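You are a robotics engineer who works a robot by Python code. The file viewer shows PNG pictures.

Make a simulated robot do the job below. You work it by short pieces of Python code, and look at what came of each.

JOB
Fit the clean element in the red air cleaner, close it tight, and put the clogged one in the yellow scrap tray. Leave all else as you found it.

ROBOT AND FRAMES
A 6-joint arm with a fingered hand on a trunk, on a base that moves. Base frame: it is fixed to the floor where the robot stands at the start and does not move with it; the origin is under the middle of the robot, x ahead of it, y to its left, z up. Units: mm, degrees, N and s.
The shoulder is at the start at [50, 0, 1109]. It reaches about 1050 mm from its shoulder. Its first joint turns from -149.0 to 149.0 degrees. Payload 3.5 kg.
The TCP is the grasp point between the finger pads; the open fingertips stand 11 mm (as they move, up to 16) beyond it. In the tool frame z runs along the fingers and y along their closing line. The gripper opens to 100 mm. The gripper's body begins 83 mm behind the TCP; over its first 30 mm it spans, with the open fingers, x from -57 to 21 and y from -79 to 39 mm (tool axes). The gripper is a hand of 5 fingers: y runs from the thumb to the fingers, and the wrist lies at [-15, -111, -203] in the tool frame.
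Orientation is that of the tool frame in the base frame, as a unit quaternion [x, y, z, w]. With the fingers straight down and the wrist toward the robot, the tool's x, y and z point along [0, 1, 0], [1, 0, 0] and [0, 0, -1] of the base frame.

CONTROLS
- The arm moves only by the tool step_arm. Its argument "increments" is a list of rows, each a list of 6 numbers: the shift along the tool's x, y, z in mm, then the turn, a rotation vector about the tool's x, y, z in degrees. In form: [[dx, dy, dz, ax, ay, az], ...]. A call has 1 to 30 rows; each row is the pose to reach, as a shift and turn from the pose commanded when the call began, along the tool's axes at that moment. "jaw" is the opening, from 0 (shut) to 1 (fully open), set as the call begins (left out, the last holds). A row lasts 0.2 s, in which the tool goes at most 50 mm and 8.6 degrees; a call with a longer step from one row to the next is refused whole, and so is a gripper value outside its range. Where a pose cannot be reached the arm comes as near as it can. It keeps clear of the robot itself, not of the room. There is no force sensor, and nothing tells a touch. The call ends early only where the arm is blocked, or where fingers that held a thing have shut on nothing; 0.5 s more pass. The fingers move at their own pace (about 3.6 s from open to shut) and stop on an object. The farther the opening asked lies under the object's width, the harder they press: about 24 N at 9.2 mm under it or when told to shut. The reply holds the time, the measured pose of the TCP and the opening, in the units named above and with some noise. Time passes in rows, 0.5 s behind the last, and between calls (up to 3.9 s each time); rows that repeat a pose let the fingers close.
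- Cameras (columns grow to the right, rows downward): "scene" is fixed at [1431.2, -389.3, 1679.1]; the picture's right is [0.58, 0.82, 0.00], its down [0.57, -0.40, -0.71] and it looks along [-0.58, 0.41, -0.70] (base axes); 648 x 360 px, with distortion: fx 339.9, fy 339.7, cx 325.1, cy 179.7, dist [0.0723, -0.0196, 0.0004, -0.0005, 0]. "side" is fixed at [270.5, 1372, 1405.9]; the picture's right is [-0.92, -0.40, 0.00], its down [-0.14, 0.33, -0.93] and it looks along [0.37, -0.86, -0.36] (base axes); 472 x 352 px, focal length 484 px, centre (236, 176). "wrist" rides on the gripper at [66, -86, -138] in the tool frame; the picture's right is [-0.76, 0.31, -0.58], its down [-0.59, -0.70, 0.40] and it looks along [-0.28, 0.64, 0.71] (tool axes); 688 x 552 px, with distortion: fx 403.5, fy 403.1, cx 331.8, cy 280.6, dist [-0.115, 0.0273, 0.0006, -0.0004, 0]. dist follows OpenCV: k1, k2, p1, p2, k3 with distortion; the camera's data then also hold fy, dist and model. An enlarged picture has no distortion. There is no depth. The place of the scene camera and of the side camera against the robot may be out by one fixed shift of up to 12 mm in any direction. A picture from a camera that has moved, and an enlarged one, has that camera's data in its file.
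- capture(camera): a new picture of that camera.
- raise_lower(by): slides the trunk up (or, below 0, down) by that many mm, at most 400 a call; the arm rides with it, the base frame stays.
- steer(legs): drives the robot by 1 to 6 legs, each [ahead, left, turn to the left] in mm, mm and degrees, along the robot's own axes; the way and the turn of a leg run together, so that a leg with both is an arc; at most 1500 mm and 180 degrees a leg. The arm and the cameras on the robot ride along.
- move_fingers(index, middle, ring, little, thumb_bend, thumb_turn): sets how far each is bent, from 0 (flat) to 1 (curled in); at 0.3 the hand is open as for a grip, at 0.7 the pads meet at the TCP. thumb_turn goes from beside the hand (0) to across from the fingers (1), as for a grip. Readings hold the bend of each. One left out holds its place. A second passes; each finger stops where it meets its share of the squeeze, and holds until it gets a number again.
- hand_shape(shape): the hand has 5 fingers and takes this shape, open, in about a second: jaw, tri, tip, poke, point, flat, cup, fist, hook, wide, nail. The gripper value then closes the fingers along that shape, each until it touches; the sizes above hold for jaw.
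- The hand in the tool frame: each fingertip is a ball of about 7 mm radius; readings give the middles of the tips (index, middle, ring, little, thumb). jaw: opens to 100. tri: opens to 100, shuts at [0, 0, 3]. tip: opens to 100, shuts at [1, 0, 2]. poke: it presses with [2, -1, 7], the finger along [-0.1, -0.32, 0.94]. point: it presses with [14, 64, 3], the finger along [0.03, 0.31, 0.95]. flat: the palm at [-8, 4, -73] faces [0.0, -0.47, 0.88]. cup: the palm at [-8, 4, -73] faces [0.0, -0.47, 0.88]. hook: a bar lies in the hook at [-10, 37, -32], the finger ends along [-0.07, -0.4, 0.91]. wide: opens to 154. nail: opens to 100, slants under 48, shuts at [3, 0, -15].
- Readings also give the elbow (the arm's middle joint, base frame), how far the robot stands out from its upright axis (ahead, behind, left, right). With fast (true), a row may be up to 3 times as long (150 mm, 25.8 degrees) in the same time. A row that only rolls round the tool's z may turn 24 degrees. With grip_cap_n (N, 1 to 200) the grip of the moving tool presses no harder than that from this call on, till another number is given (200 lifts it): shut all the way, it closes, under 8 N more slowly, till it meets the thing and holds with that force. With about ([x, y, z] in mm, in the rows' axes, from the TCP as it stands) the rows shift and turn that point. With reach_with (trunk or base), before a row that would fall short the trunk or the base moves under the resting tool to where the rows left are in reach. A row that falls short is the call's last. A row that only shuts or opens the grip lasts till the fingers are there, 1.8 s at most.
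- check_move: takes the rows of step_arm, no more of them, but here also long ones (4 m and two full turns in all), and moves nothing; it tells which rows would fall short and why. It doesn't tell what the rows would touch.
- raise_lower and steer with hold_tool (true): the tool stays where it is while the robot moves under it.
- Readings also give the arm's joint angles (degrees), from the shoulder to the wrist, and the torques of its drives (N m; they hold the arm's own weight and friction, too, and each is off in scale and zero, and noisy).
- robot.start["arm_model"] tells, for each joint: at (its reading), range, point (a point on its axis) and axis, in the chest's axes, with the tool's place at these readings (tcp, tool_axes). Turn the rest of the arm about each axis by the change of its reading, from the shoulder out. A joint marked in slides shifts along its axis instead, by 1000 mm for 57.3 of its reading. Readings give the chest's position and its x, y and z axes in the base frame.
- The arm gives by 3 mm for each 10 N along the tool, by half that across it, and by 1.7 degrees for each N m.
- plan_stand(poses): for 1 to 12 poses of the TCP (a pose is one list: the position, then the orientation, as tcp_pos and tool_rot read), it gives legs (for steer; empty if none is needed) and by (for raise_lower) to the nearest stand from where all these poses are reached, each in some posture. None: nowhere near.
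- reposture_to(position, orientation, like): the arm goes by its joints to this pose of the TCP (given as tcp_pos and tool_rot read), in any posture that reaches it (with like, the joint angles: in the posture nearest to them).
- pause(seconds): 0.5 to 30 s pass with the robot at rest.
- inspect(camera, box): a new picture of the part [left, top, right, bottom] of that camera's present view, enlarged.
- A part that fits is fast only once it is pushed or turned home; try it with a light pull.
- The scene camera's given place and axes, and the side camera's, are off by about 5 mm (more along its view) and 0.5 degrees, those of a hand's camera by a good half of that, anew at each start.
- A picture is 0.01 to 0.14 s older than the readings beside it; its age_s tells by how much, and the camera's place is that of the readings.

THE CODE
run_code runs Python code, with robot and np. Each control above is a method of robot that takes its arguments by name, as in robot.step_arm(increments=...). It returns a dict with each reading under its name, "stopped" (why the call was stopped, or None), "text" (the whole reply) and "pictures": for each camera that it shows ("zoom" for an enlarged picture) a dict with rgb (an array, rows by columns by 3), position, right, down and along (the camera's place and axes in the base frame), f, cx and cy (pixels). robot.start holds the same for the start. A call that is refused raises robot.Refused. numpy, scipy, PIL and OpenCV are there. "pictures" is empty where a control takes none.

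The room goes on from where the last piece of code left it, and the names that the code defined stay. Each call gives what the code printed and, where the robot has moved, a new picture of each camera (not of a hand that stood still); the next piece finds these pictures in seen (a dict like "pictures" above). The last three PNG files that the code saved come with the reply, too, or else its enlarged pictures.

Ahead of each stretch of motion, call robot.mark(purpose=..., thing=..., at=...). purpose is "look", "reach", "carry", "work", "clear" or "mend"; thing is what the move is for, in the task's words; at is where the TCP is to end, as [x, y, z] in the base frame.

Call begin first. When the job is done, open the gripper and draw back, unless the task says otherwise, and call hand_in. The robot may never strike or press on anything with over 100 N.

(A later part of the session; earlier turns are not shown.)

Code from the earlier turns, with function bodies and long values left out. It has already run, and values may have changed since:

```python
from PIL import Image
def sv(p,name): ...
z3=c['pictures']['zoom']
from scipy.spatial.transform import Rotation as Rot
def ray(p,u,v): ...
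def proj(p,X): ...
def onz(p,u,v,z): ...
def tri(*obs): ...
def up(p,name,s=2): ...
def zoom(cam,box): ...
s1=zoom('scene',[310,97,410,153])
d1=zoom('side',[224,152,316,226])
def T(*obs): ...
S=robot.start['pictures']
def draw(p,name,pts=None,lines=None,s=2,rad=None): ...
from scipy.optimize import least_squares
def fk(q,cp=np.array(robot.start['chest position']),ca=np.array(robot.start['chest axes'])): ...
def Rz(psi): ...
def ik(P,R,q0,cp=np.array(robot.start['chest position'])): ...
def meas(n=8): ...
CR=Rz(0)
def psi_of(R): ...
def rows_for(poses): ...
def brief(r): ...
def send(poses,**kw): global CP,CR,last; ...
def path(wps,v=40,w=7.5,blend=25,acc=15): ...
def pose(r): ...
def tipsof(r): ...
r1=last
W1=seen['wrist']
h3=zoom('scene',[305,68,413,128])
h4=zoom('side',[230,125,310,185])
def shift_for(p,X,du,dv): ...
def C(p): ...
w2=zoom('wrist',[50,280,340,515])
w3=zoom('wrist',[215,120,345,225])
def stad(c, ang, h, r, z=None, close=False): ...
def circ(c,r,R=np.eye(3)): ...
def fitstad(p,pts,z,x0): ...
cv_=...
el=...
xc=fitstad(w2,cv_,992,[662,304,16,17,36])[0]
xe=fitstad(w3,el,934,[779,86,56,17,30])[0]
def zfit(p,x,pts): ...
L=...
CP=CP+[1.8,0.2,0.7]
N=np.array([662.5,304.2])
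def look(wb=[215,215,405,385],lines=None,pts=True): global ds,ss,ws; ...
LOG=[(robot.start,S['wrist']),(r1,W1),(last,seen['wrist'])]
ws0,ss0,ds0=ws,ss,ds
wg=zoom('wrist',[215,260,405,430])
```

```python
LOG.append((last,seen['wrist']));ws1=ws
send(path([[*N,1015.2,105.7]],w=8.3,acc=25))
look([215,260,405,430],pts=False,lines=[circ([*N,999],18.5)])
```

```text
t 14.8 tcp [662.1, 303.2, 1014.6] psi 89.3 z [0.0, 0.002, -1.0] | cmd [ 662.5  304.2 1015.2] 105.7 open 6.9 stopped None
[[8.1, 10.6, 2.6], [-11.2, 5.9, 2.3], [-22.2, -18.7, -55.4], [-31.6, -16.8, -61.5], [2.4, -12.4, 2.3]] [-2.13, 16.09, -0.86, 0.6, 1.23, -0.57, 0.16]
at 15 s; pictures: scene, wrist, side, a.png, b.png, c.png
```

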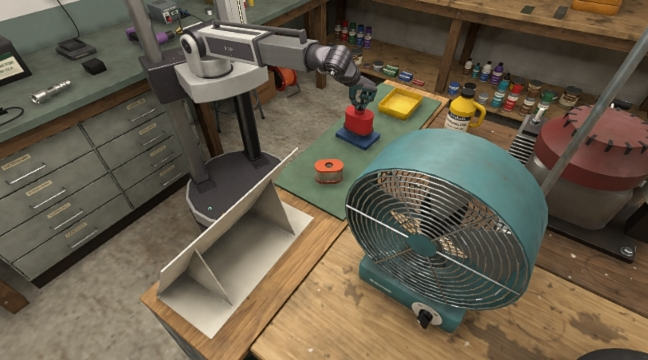

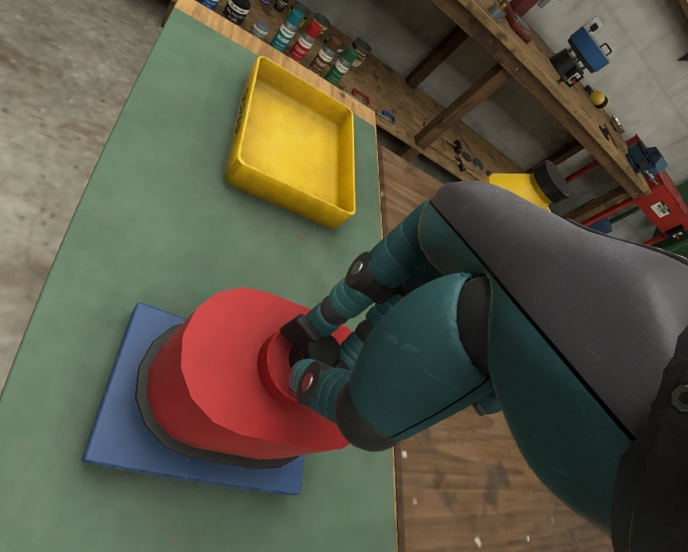

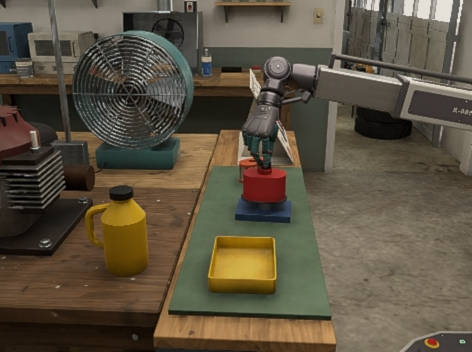

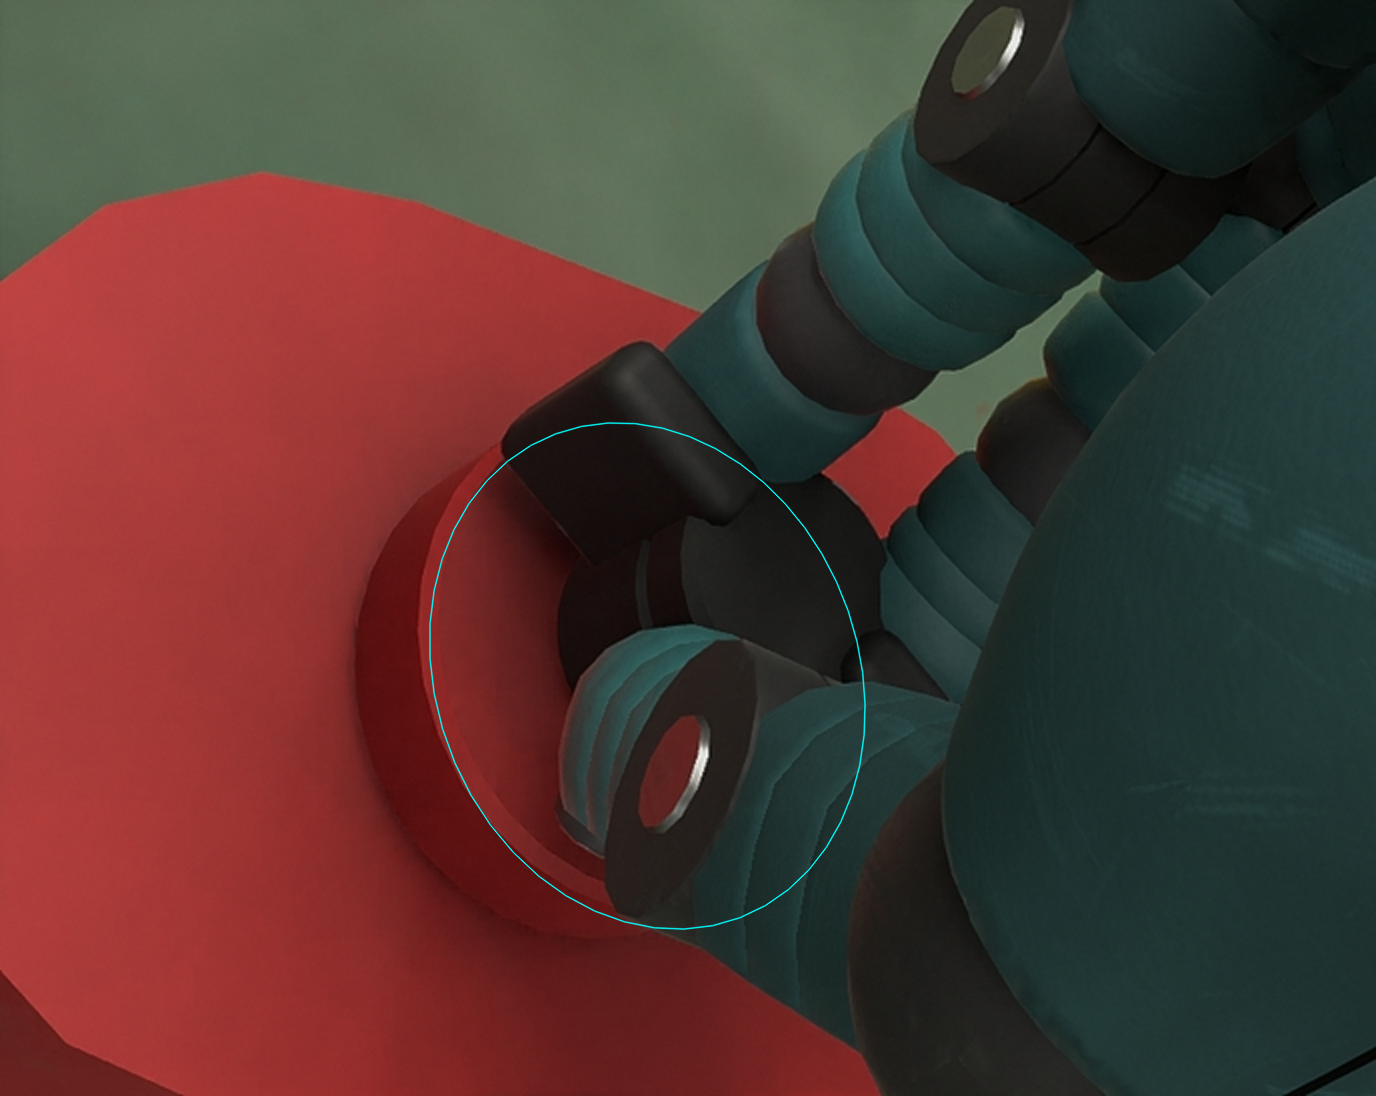

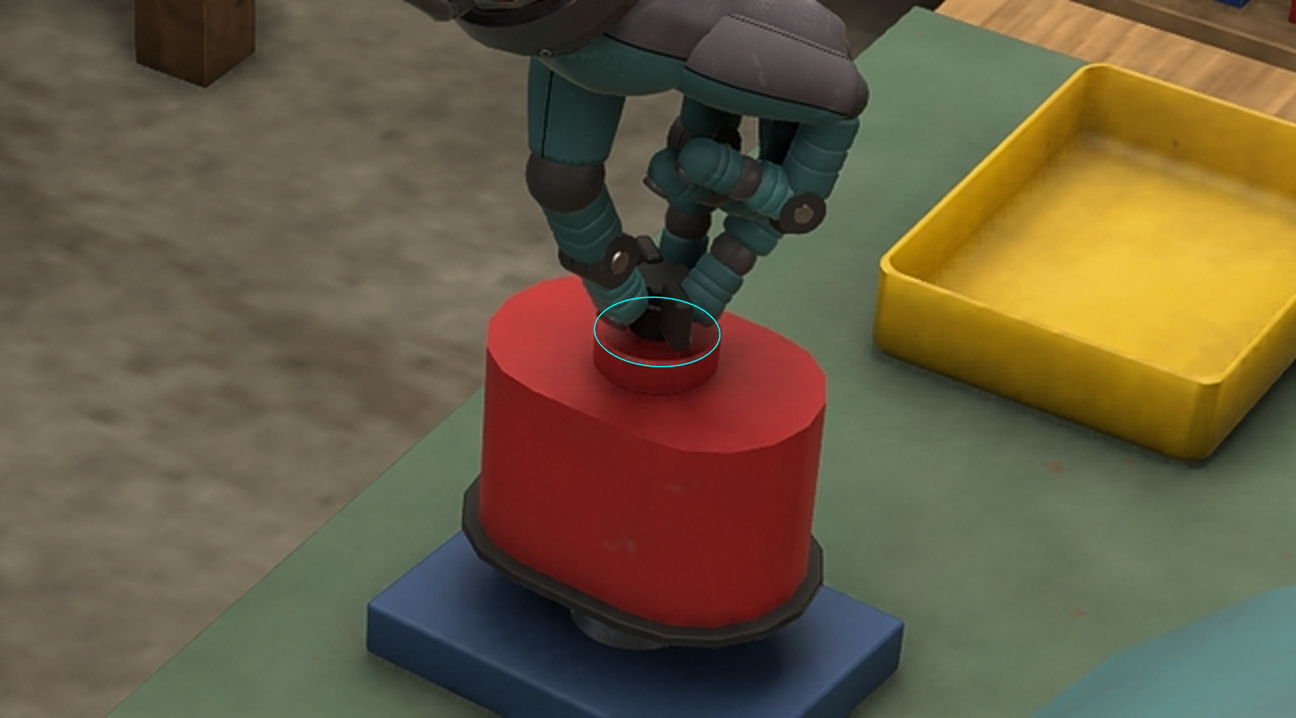

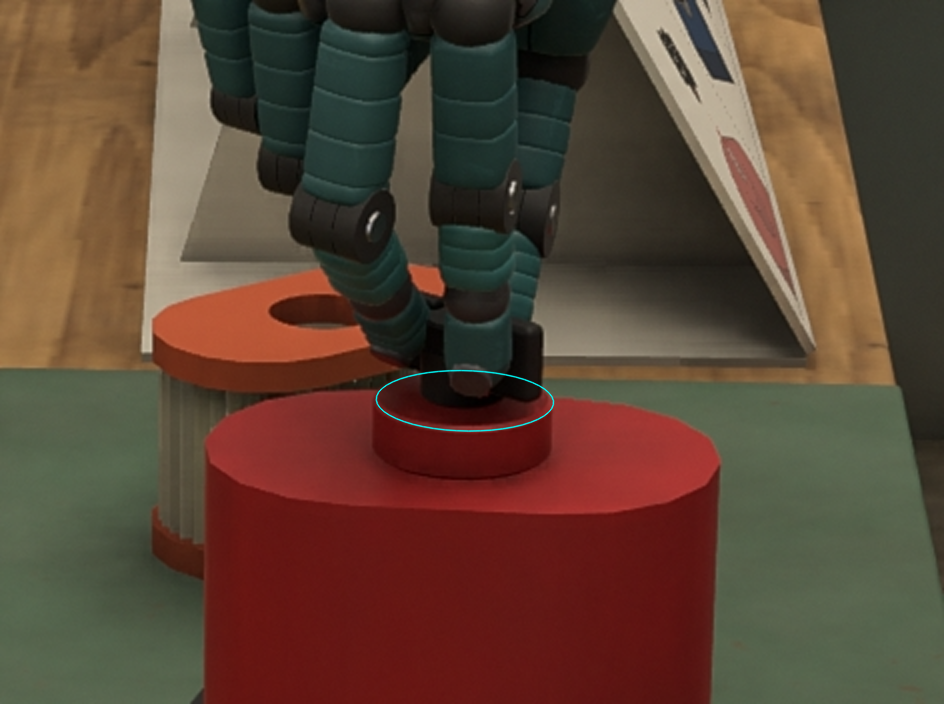

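```python
print(last['text'])
LOG.append((last,seen['wrist']));ws2=ws
rel=[];rr=[]
for r,w in LOG:
    P,R=pose(r);Rc=np.stack([w['right'],w['down'],w['along']],1)
    rel.append(R.T@(w['position']-P));rr.append(R.T@Rc);print(rel[-1],np.degrees(Rot.from_matrix(rr[-1]@rr[0].T).as_rotvec()))
print(robot.check_move(increments=[[0,0,0,0,0,0]])['text'])
```

```text
t: 14.8
tcp_pos: [662.1, 303.2, 1014.6]
tool_rot: [0.006, 1.0, 0.001, 0.0]
opening: 6.9
shape: tri
bend: [0.67, 0.71, 1.0, 1.0, 0.64, 1.0]
fingertips: [[8.1, 10.6, 2.6], [-11.2, 5.9, 2.3], [-22.2, -18.7, -55.4], [-31.6, -16.8, -61.5], [2.4, -12.4, 2.3]]
joint angles: [-16.9, 99.4, 0.0, 10.6, 35.2, -87.2, -70.3]
joint torques: [-2.13, 16.09, -0.86, 0.6, 1.23, -0.57, 0.16]
elbow: [583.3, 160.6, 1202.4]
out of reach, approached as far as the arm can: row 16 (row 16: the arm would meet the robot's body; short by 1.0 mm and 5.0 degrees)
joints allow a turn about the tool's z of: [170.0, 0.0]
trunk travel left (down, up): [-604.0, 106.0]
robot x, y, heading: [5.0, -0.3, -0.1]
stands out: [726.0, 310.0, 349.0, 310.0]
chest position: [-0.5, 1.9, 1108.4]
chest axes: [[1.0, -0.0002, 0.0004], [0.0002, 1.0, -0.0009], [-0.0004, 0.0009, 1.0]]
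[  66.6   -86.8  -138.68] [ 0.  0. -0.]
[  65.41  -87.29 -137.59] [0.23 0.08 0.24]
[  67.26  -88.82 -139.8 ] [0.15 0.07 0.19]
[  67.25  -86.65 -137.61] [ 0.07 -0.11  0.11]
[  65.07  -86.01 -138.77] [0.26 0.04 0.1 ]
every row is in reach
fingertips at the last pose, as now bent (base frame): [[654.0, 315.0, 1012.0], [673.0, 310.0, 1013.0], [684.0, 284.0, 1070.0], [693.0, 286.0, 1077.0], [660.0, 291.0, 1013.0]]
at 15 s; pictures: scene, wrist, side
```

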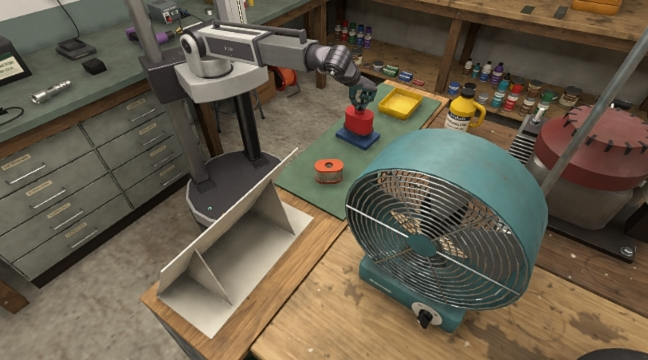

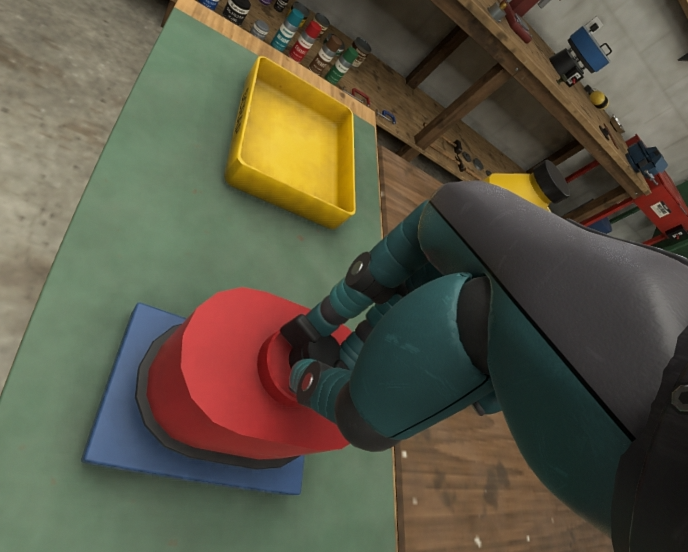

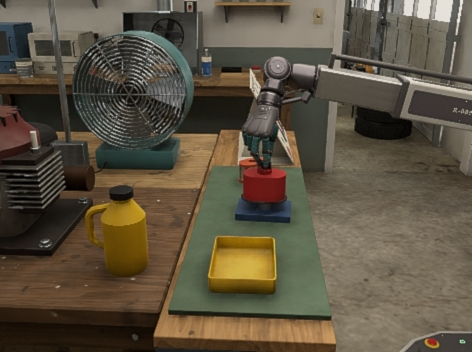

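```python
import ast
CAMP=np.array([66.2,-86.4,-138.3]);CAMR=Rot.from_matrix(rr).mean().as_matrix()
def toolpose(w):
    Rc=Rot.from_matrix(np.stack([w['right'],w['down'],w['along']],1)).as_matrix();R=Rc@CAMR.T
    return w['position']-R@CAMP,R
for r,w in LOG:
    P,R=toolpose(w);print(P,round(psi_of(R),2),R[:,2].round(4).tolist())
P,R=toolpose(wg);print(P,psi_of(R))
for row in ([0,0,-100,0,0,0],[100,0,0,0,0,0],[0,0,0,0,0,90]):
    print(robot.check_move(increments=[row])['text'])
for w,a,b in((wg,(592,412),(712,520)),(ws1,(630,388),(742,505)),(ws2,(637,366),(732,503))):
    A=onz(w,a[0]/2,a[1]/2,1019);B=onz(w,b[0]/2,b[1]/2,1019);print(A,B,np.degrees(np.arctan2(*(A-B)[[1,0]])),np.degrees(np.arctan2(*(A[:2]-N)[[1,0]])))
```

```text
[ 697.8  -317.35 1122.82] 0.13 [0.0011, 0.0012, -1.0]
[ 651.54  306.2  1058.29] -71.36 [-0.0011, -0.0005, -1.0]
[ 661.55  305.13 1016.01] -74.08 [-0.0006, -0.0038, -1.0]
[ 661.64  305.72 1013.46] -29.21 [-0.0027, -0.0017, -1.0]
[ 663.13  303.33 1014.87] 89.34 [-0.0004, -0.0001, -1.0]
[ 661.72  303.67 1015.27] -73.93389587030823
would fall short: row 1 (row 1: the arm would meet the robot's body; short by 98.0 mm and 0.0 degrees; the last pose is in reach with the trunk moved by 100.0 mm; with reach_with the robot looks for a place from which the rows are in reach)
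fingertips at the last pose, as now bent (base frame): [[654.0, 315.0, 1112.0], [673.0, 310.0, 1113.0], [684.0, 284.0, 1170.0], [693.0, 286.0, 1177.0], [660.0, 291.0, 1113.0]]
every row is in reach
fingertips at the last pose, as now bent (base frame): [[554.0, 316.0, 1012.0], [573.0, 311.0, 1013.0], [584.0, 286.0, 1070.0], [593.0, 288.0, 1077.0], [560.0, 292.0, 1013.0]]
every row is in reach
fingertips at the last pose, as now bent (base frame): [[673.0, 312.0, 1012.0], [668.0, 293.0, 1013.0], [642.0, 281.0, 1070.0], [644.0, 272.0, 1077.0], [649.0, 306.0, 1013.0]]
[ 681.84  306.98 1019.  ] [ 671.05  305.39 1019.  ] 8.429096644300303 8.19318588729107
[ 674.87  320.34 1019.  ] [ 667.67  312.25 1019.  ] 48.3280511996268 52.53246121477156
[ 644.32  310.72 1019.  ] [ 654.42  306.13 1019.  ] 155.56032509058048 160.26783587671338
at 15 s; pictures: scene, wrist, side
```

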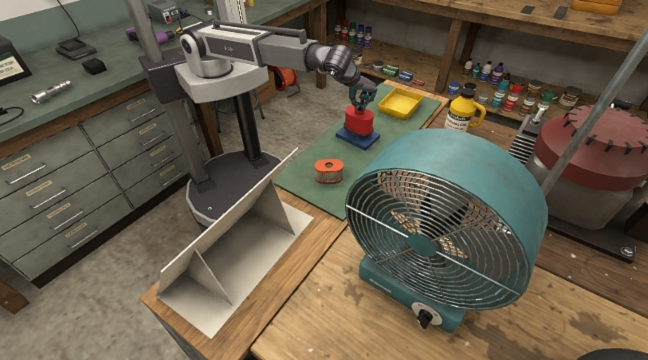

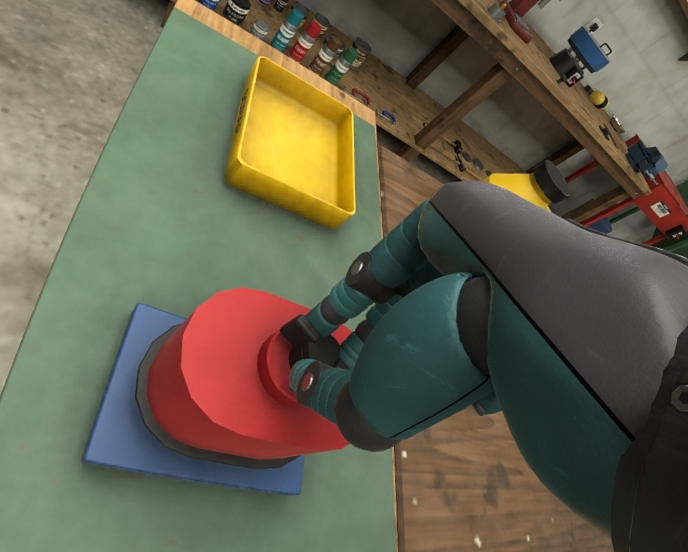

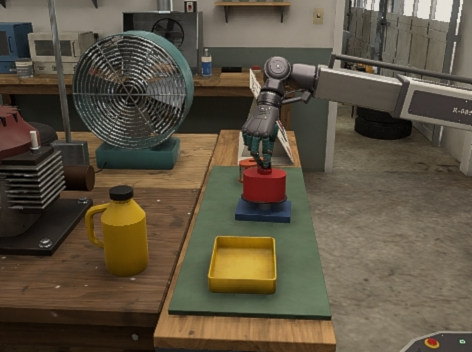

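```python
def sync():
    # recover the pose last commanded, from check_move's own report
    global CP,CR
    rg=np.random.default_rng(1);rows=[];obs=[]
    for k in range(10):
        row=np.r_[rg.uniform(-1,1,3)*(700 if k<5 else 20),rg.uniform(-100,100,3)]
        t=robot.check_move(increments=[row.tolist()])['text']
        obs.append(np.array(ast.literal_eval(t.split('(base frame): ')[1].split('\n')[0])));rows.append(row)
    P,R=pose(last)
    def f(x):
        Rr=Rot.from_rotvec(x[3:6]).as_matrix()@R;ft=x[6:].reshape(5,3)
        return np.concatenate([((ft@Rot.from_rotvec(r[3:],degrees=True).as_matrix().T+r[:3])@Rr.T+x[:3]-o).ravel() for r,o in zip(rows,obs)])
    s=least_squares(f,np.r_[P,0,0,0,np.ravel(last['fingertips'])])
    CP=s.x[:3];CR=Rot.from_rotvec(s.x[3:6]).as_matrix()@R
    print('commanded',CP,round(psi_of(CR),2),CR[:,2].round(4).tolist(),'rms',s.fun.std().round(2))
sync()
im=Image.fromarray(z3['rgb'])
im.crop((90,330,240,470)).resize((1050,980),Image.LANCZOS).save('a.png')
im.crop((140,90,320,260)).resize((1080,1020),Image.LANCZOS).save('b.png')
A=np.concatenate([ds0['rgb'][135:250,175:290],ds['rgb'][135:250,175:290]],1)
B=np.concatenate([ss0['rgb'][100:215,270:385],ss['rgb'][100:215,270:385]],1)
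g=lambda a:(255*(a/255.)**.55).astype(np.uint8)
Image.fromarray(g(np.concatenate([A,B],0))).resize((1150,1150),Image.BICUBIC).save('c.png')
```

```text
commanded [ 661.78  303.81 1014.63] 89.26 [0.0002, 0.0005, -1.0] rms 0.28
at 15 s; pictures: scene, wrist, side, a.png, b.png, c.png
```

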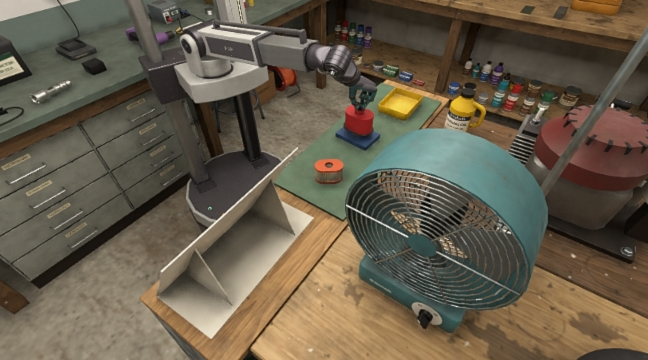

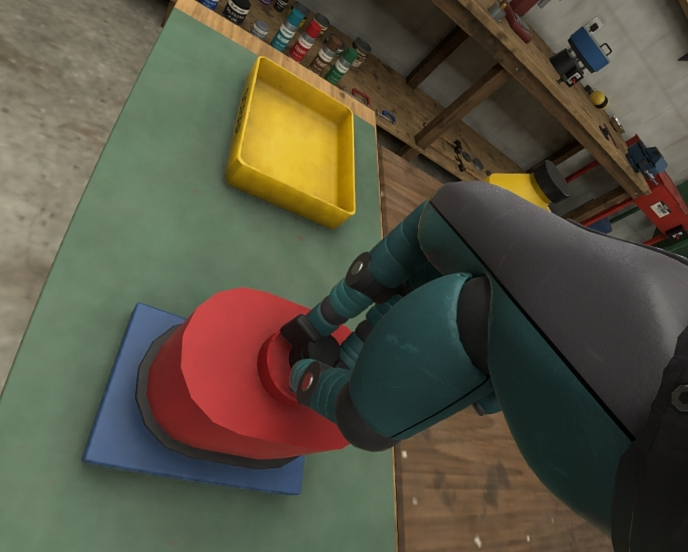

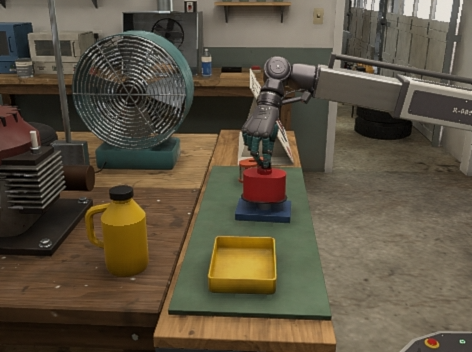

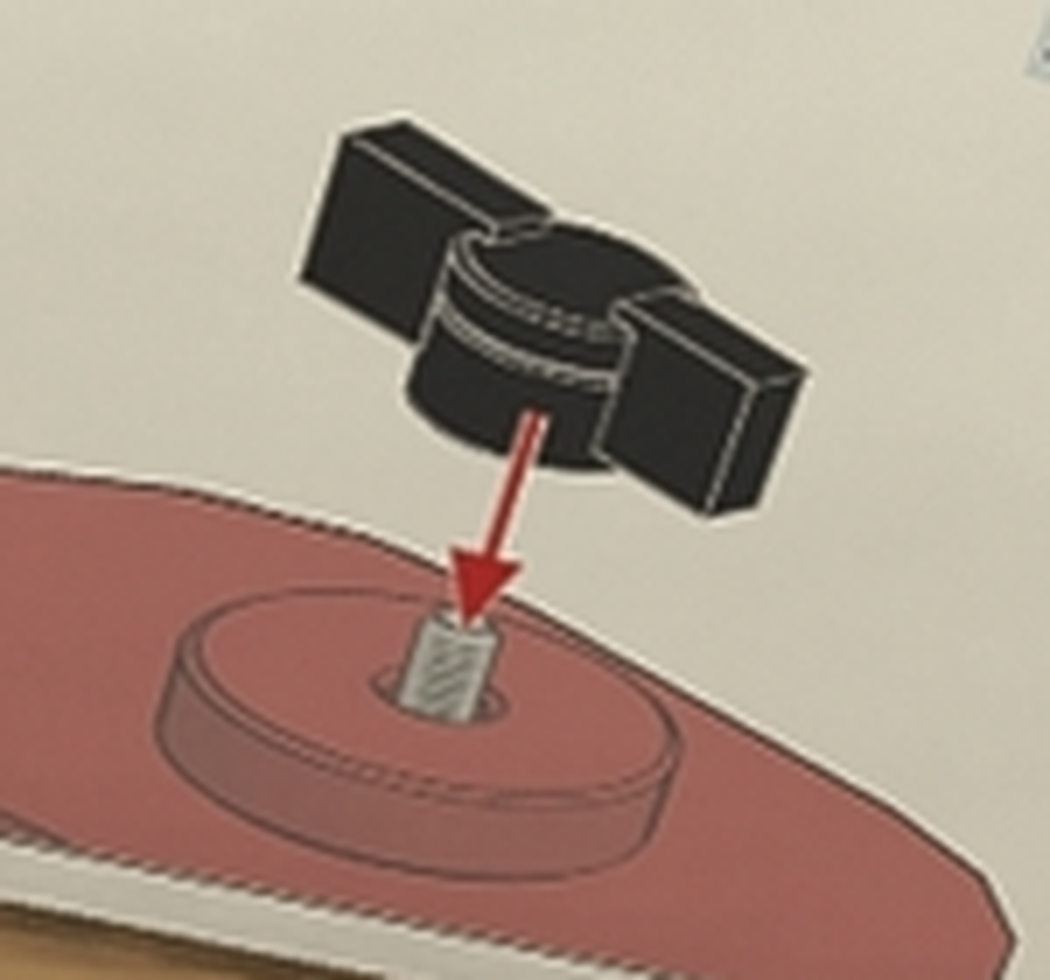

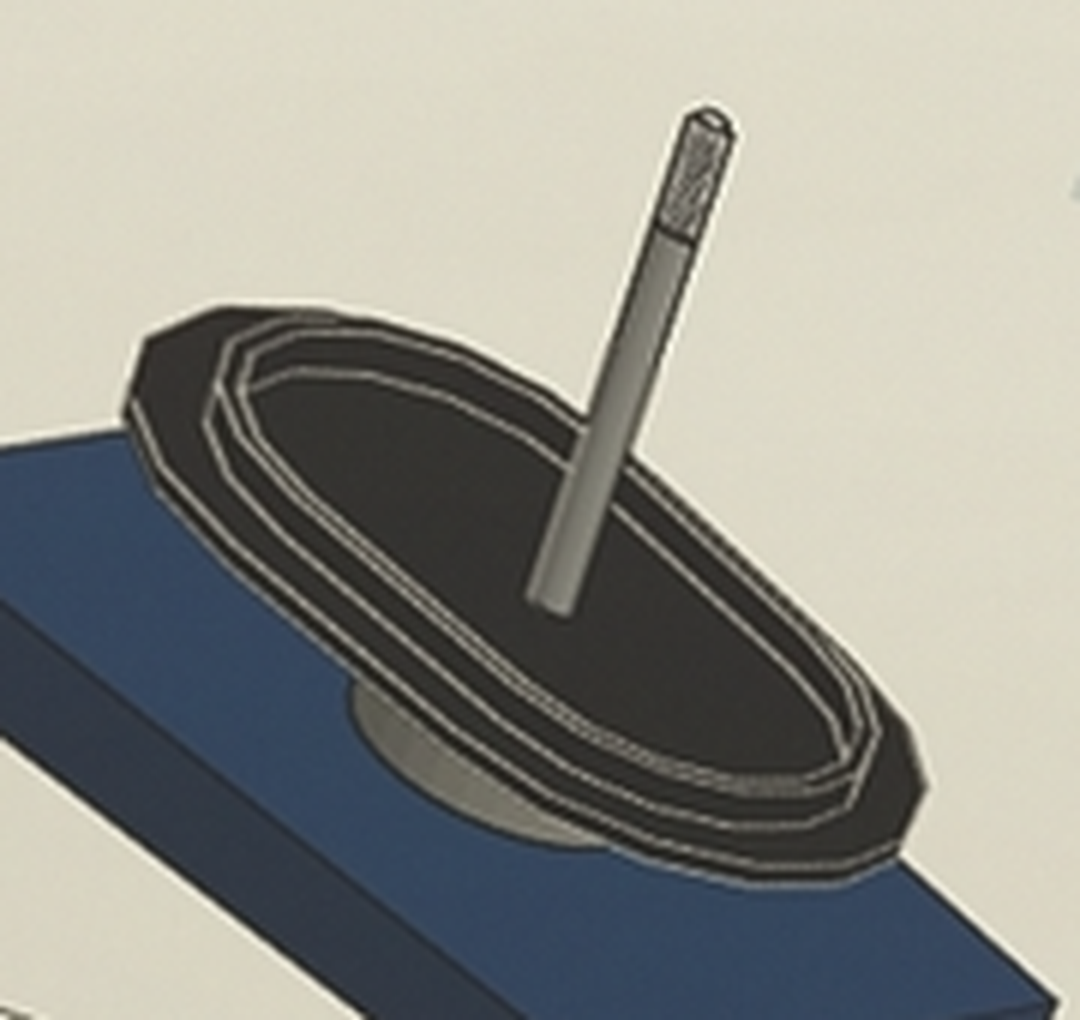

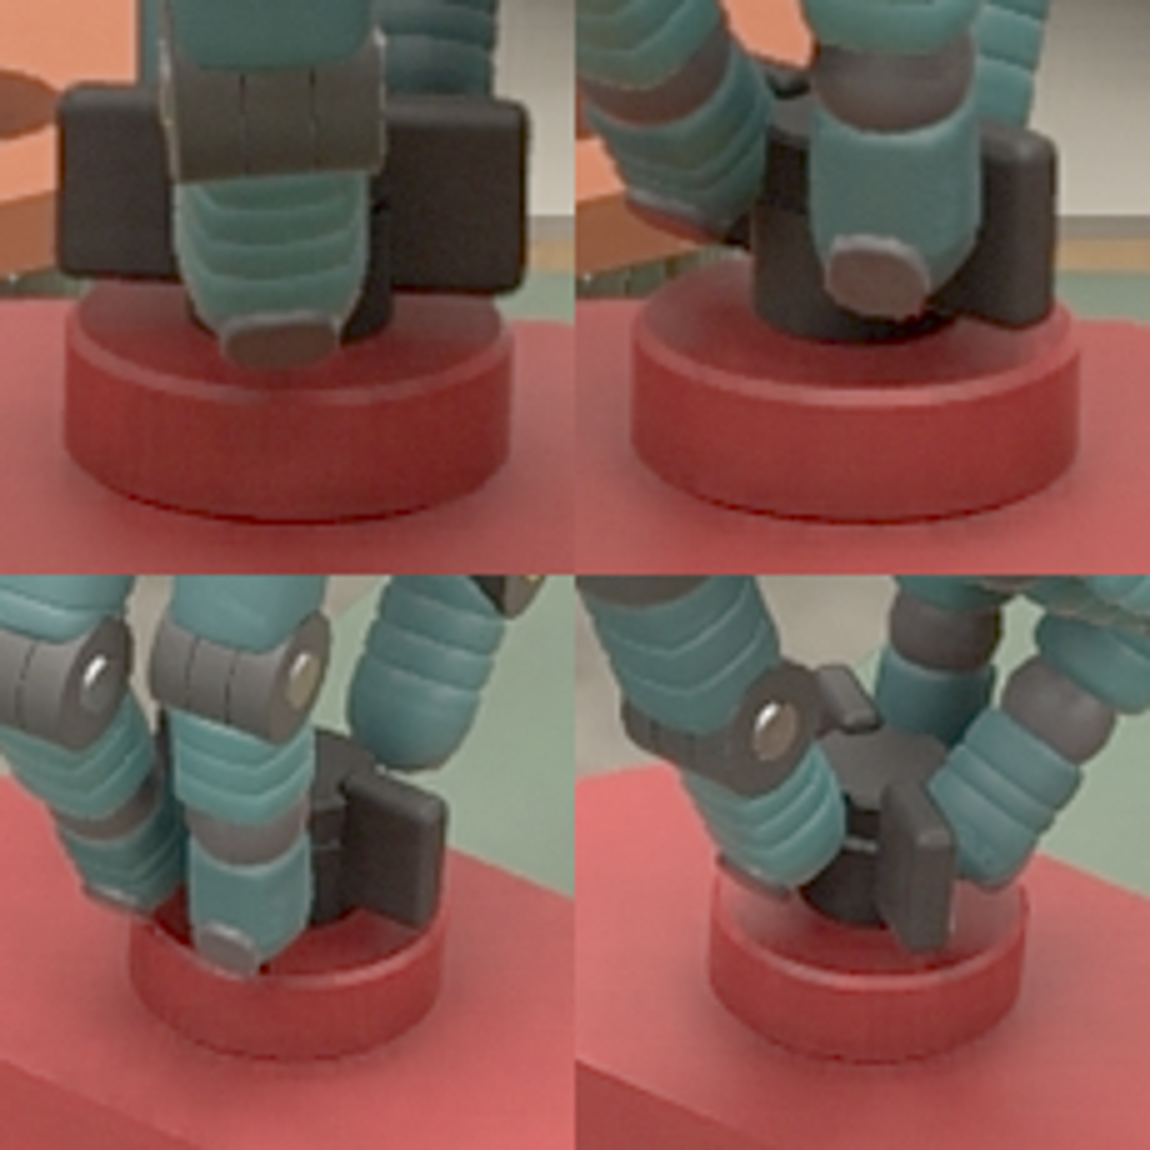

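```python
def send(poses,**kw):
    global CP,CR,last
    for i in range(0,len(poses),30):
        ch=poses[i:i+30];rows=rows_for(ch)
        t=robot.check_move(increments=rows)['text']
        if not t.startswith('every row'): raise RuntimeError(t)
        last=robot.step_arm(increments=rows,**kw)
        CP,CR=np.array(ch[-1][0],float),ch[-1][1]
        brief(last)
        if last['stopped'] or 'out of reach' in last['text']: print(last['text']);raise RuntimeError('stopped')
    return last
N=np.array([662.1,303.9]);TH=np.array([0,-53.3,3.])
def thumb_at(phi,r,z,psi):
    R=Rz(psi);return (np.r_[N+r*np.array([np.cos(np.radians(phi)),np.sin(np.radians(phi))]),z]-R@TH,R)
ps=[(CP,CR)]
for k,(r_,ph) in enumerate(zip([50,45,40,35,30,26,23,21,19.5],[269,269,270,271,273,277,283,291,300])):
    ps.append(thumb_at(ph,r_,1012+.05*k,89.26-(k+1)*69.26/9))
for ph in (312,328,346,364,380): ps.append(thumb_at(ph,19,1012.5,20))
robot.mark(purpose='work',thing='wing nut of the red air cleaner',at=ps[-1][0].tolist())
send(ps,jaw=0.9)
look([170,382,360,552],pts=True,lines=[circ([*N,999],18.5)])
```

```text
t 20.1 tcp [729.5, 327.1, 1014.6] psi 20.2 z [-0.002, -0.003, -1.0] | cmd [ 730.04  328.63 1015.5 ] 20.0 open 88.1 stopped None
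[[8.8, 51.4, 1.1], [-8.6, 52.4, 4.3], [-23.4, -16.3, -40.6], [-33.0, -15.2, -49.2], [-2.0, -51.9, 3.2]] [-1.97, 17.08, -0.91, 4.22, 0.44, 0.81, 0.2]
at 20 s; pictures: scene, wrist, side, a.png, b.png, c.png
```

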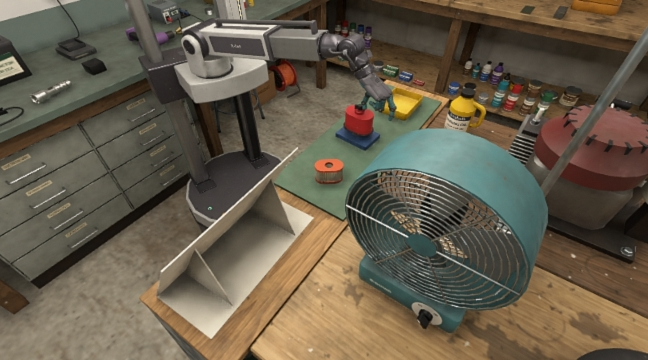

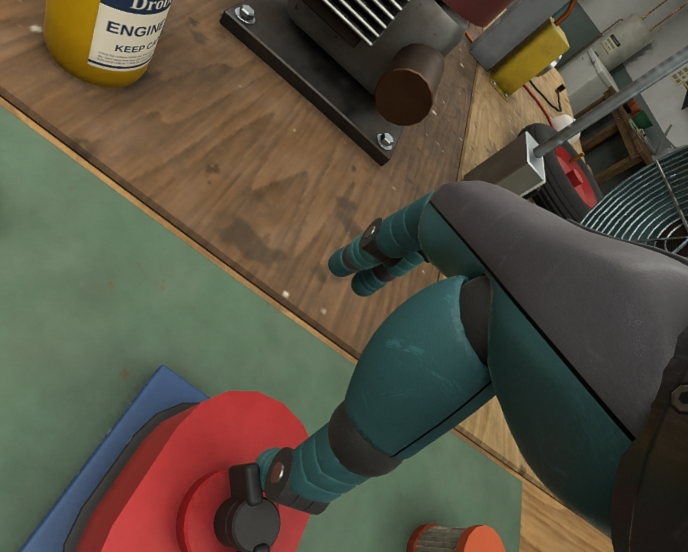

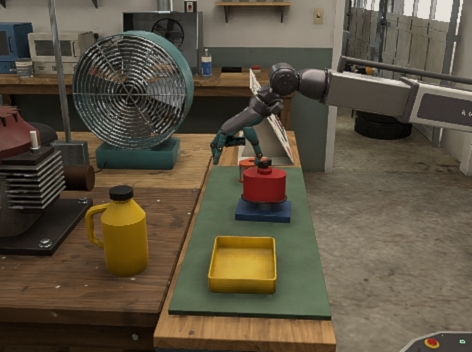

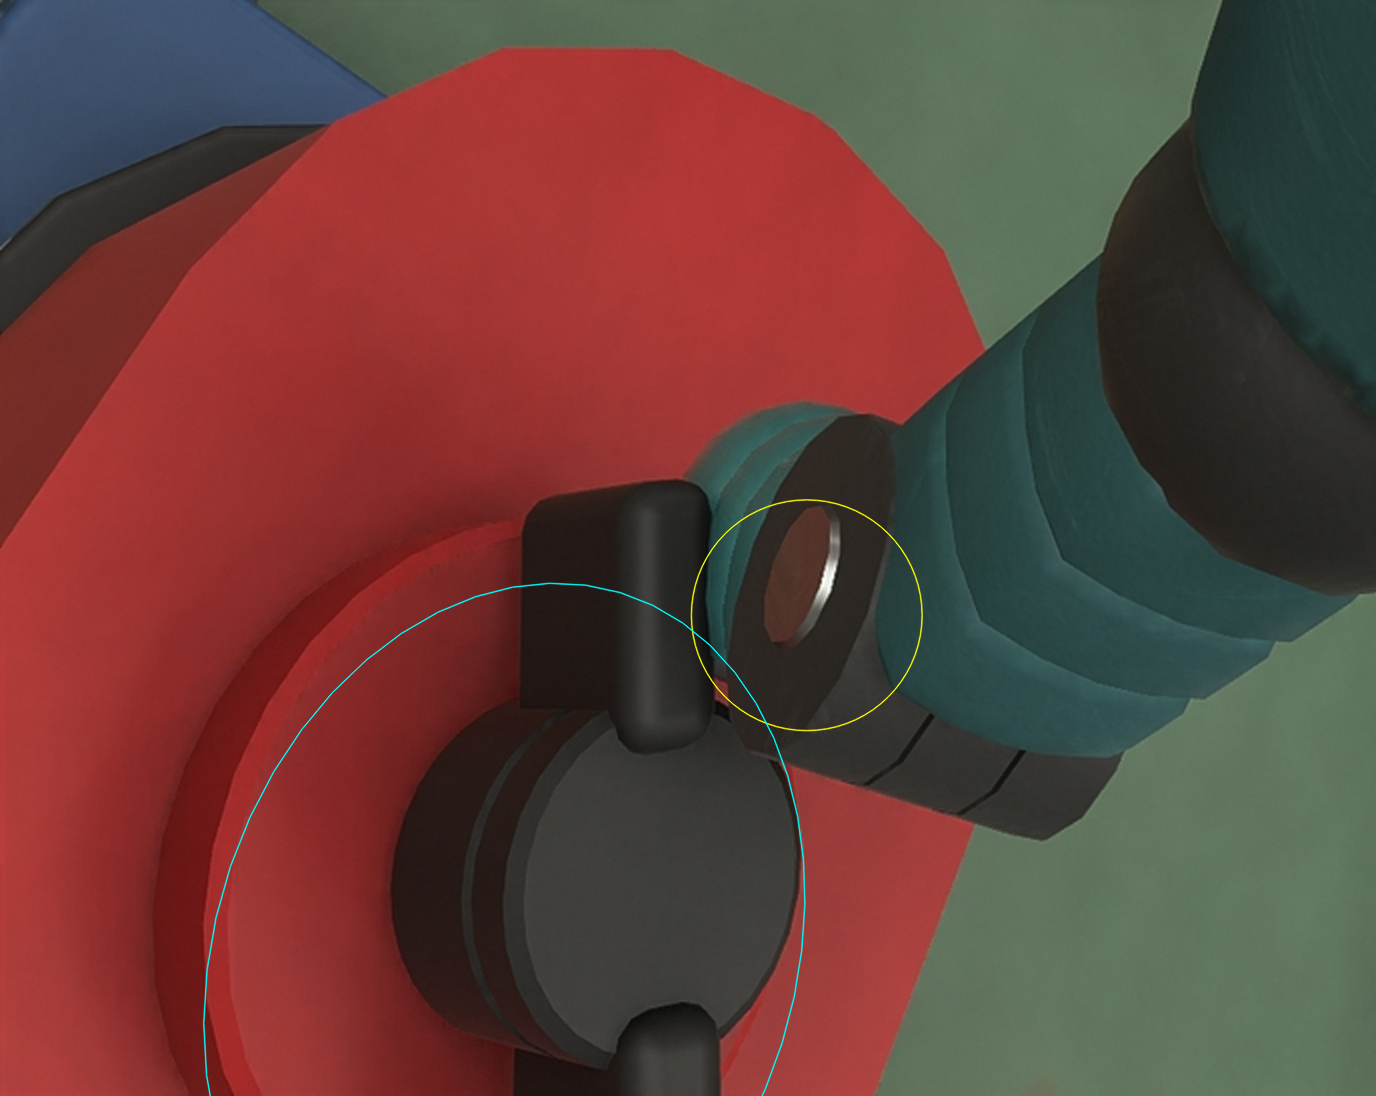

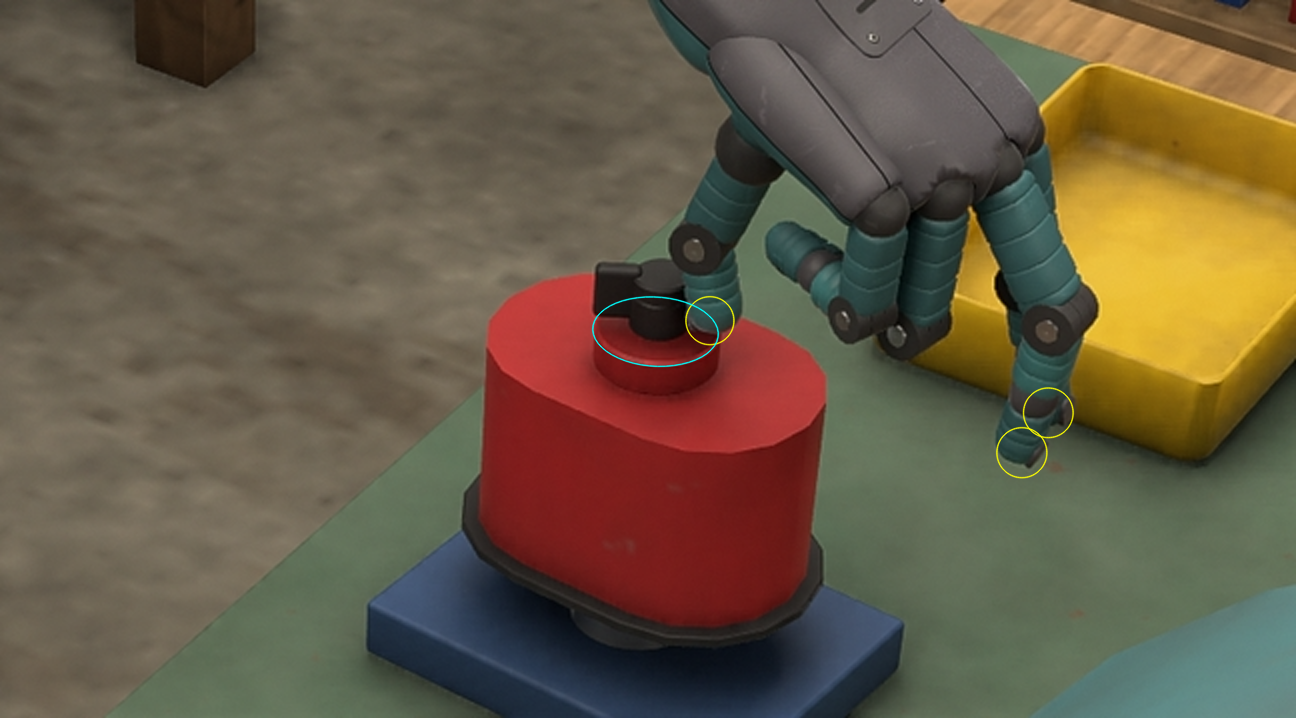

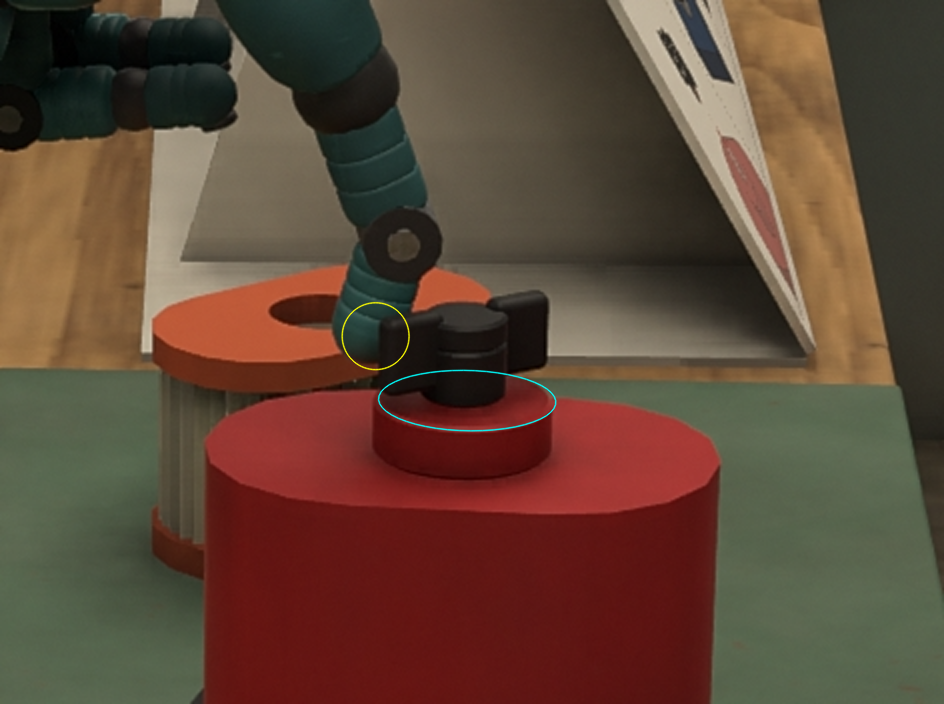

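```python
def avgzoom(cam,box,n=6):
    zs=[zoom(cam,box) for _ in range(n)];z=dict(zs[0]);z['rgb']=np.mean([a['rgb'] for a in zs],0).round().astype(np.uint8);return C(z)
dA=avgzoom('side',[230,125,310,185]);sA=avgzoom('scene',[305,68,413,128])
A=np.concatenate([h4['rgb'][190:305,150:265],dA['rgb'][190:305,150:265]],1)
B=np.concatenate([h3['rgb'][180:295,270:385],sA['rgb'][180:295,270:385]],1)
Image.fromarray(g(np.concatenate([A,B],0))).resize((1150,1150),Image.BICUBIC).save('c.png')
sync()
```

```text
commanded [ 729.94  328.69 1015.46] 19.98 [0.0001, 0.0, -1.0] rms 0.27
at 21 s; pictures: scene, wrist, side, c.png
```

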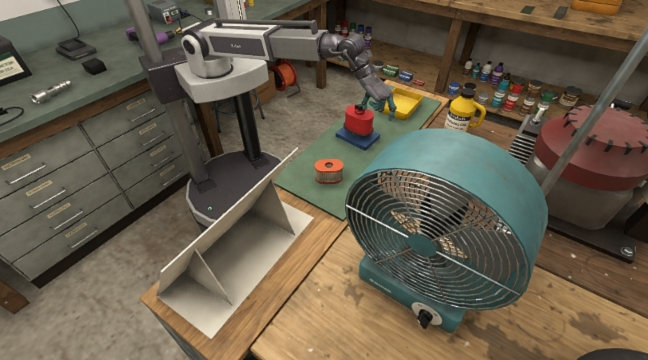

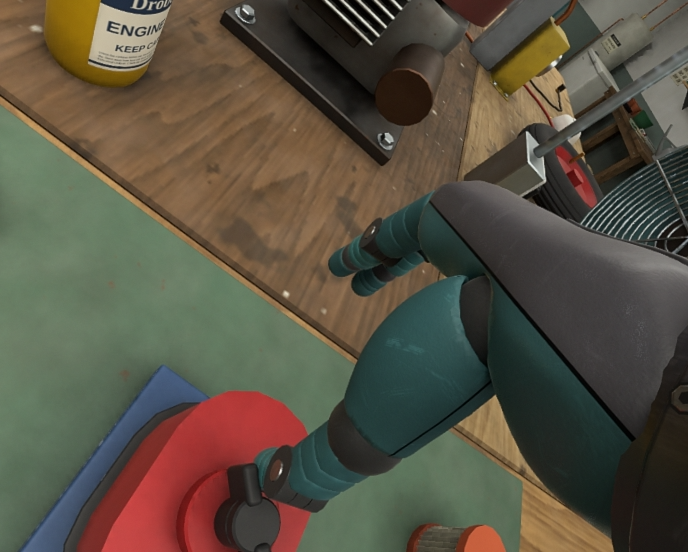

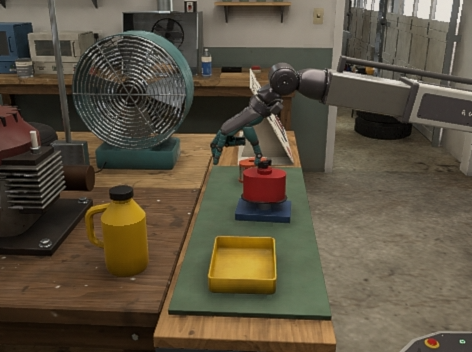

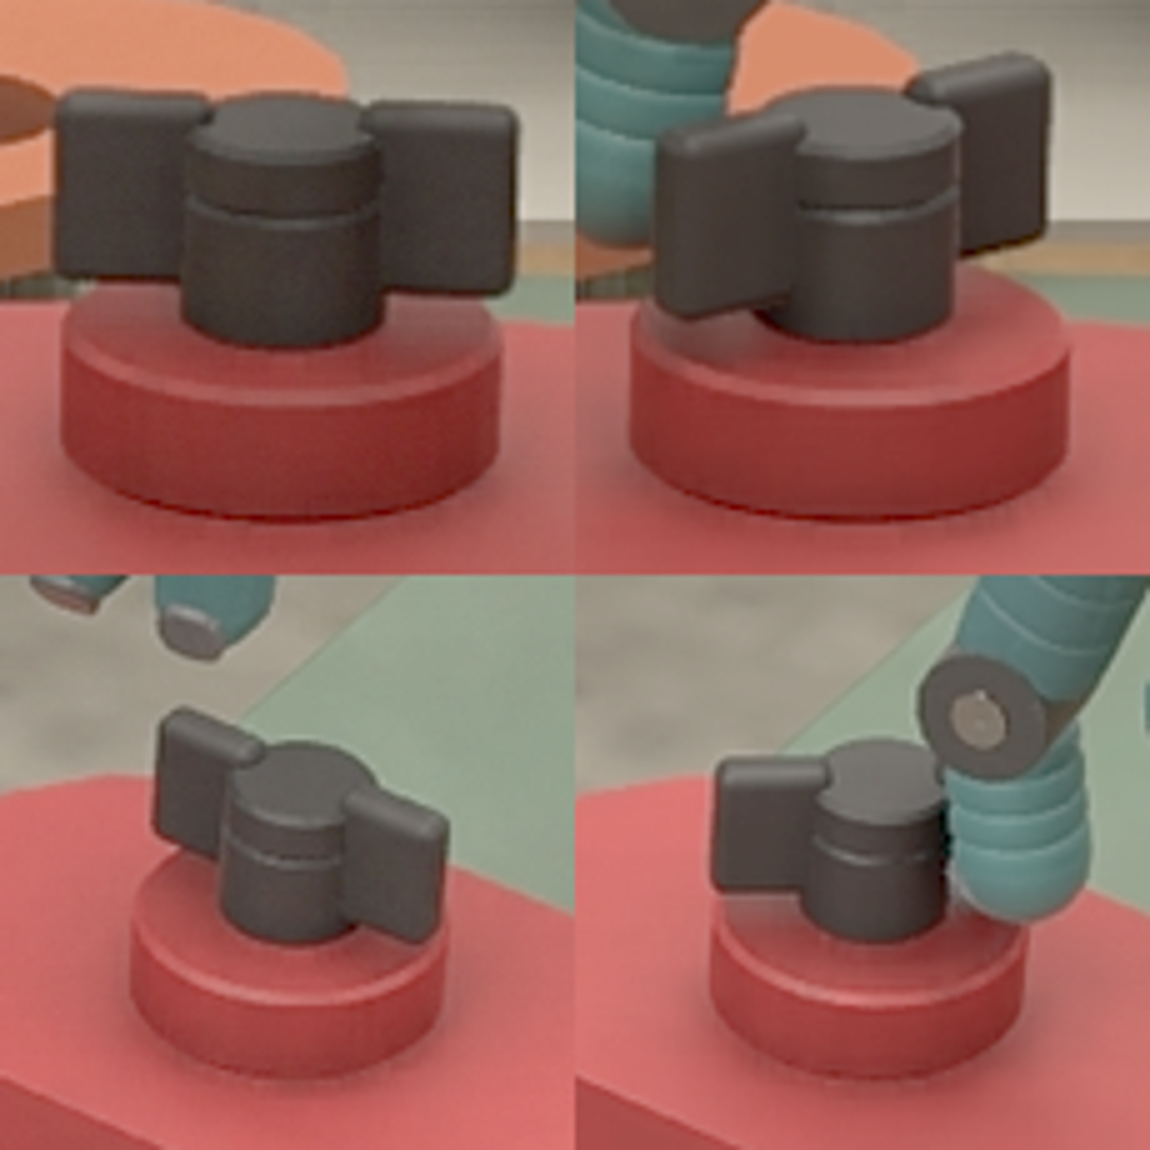

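```python
def prof(z): return z['rgb'][:,203:214].astype(float).mean((1,2))
def rise(show=True):
    global dA,sA
    dA=avgzoom('side',[230,125,310,185]);sA=avgzoom('scene',[305,68,413,128])
    a,b=prof(h4),prof(dA);y=np.arange(213,245);best=[]
    for s in np.arange(-4,25,.1): best.append((np.corrcoef(a[y],np.interp(y-s,np.arange(len(b)),b))[0,1],s))
    c,s=max(best);print('rise mm %.2f corr %.2f'%(s/2.25,c))
    if show:
        A=np.concatenate([h4['rgb'][180:295,150:265],dA['rgb'][180:295,150:265]],1)
        B=np.concatenate([h3['rgb'][180:295,270:385],sA['rgb'][180:295,270:385]],1)
        Image.fromarray(g(np.concatenate([A,B],0))).resize((920,920),Image.BICUBIC).save('c.png')
    return s/2.25
rise(False)
ps=[thumb_at(20+ph,19.3,1012.5+ph/360,20) for ph in list(range(12,360,20))+[360]]
send(ps);rise();print(last['fingertips'])
```

```text
rise mm 0.58 corr 0.98
t 25.0 tcp [730.9, 328.5, 1016.7] psi 20.2 z [-0.002, -0.003, -1.0] | cmd [ 730.32  328.73 1016.5 ] 20.0 open 88.3 stopped None
rise mm 1.51 corr 0.96
[[8.8, 51.4, 1.1], [-8.6, 52.4, 4.3], [-23.4, -16.3, -40.6], [-33.0, -15.2, -49.2], [-1.1, -53.4, 2.7]]
at 25 s; pictures: scene, wrist, side, c.png
```

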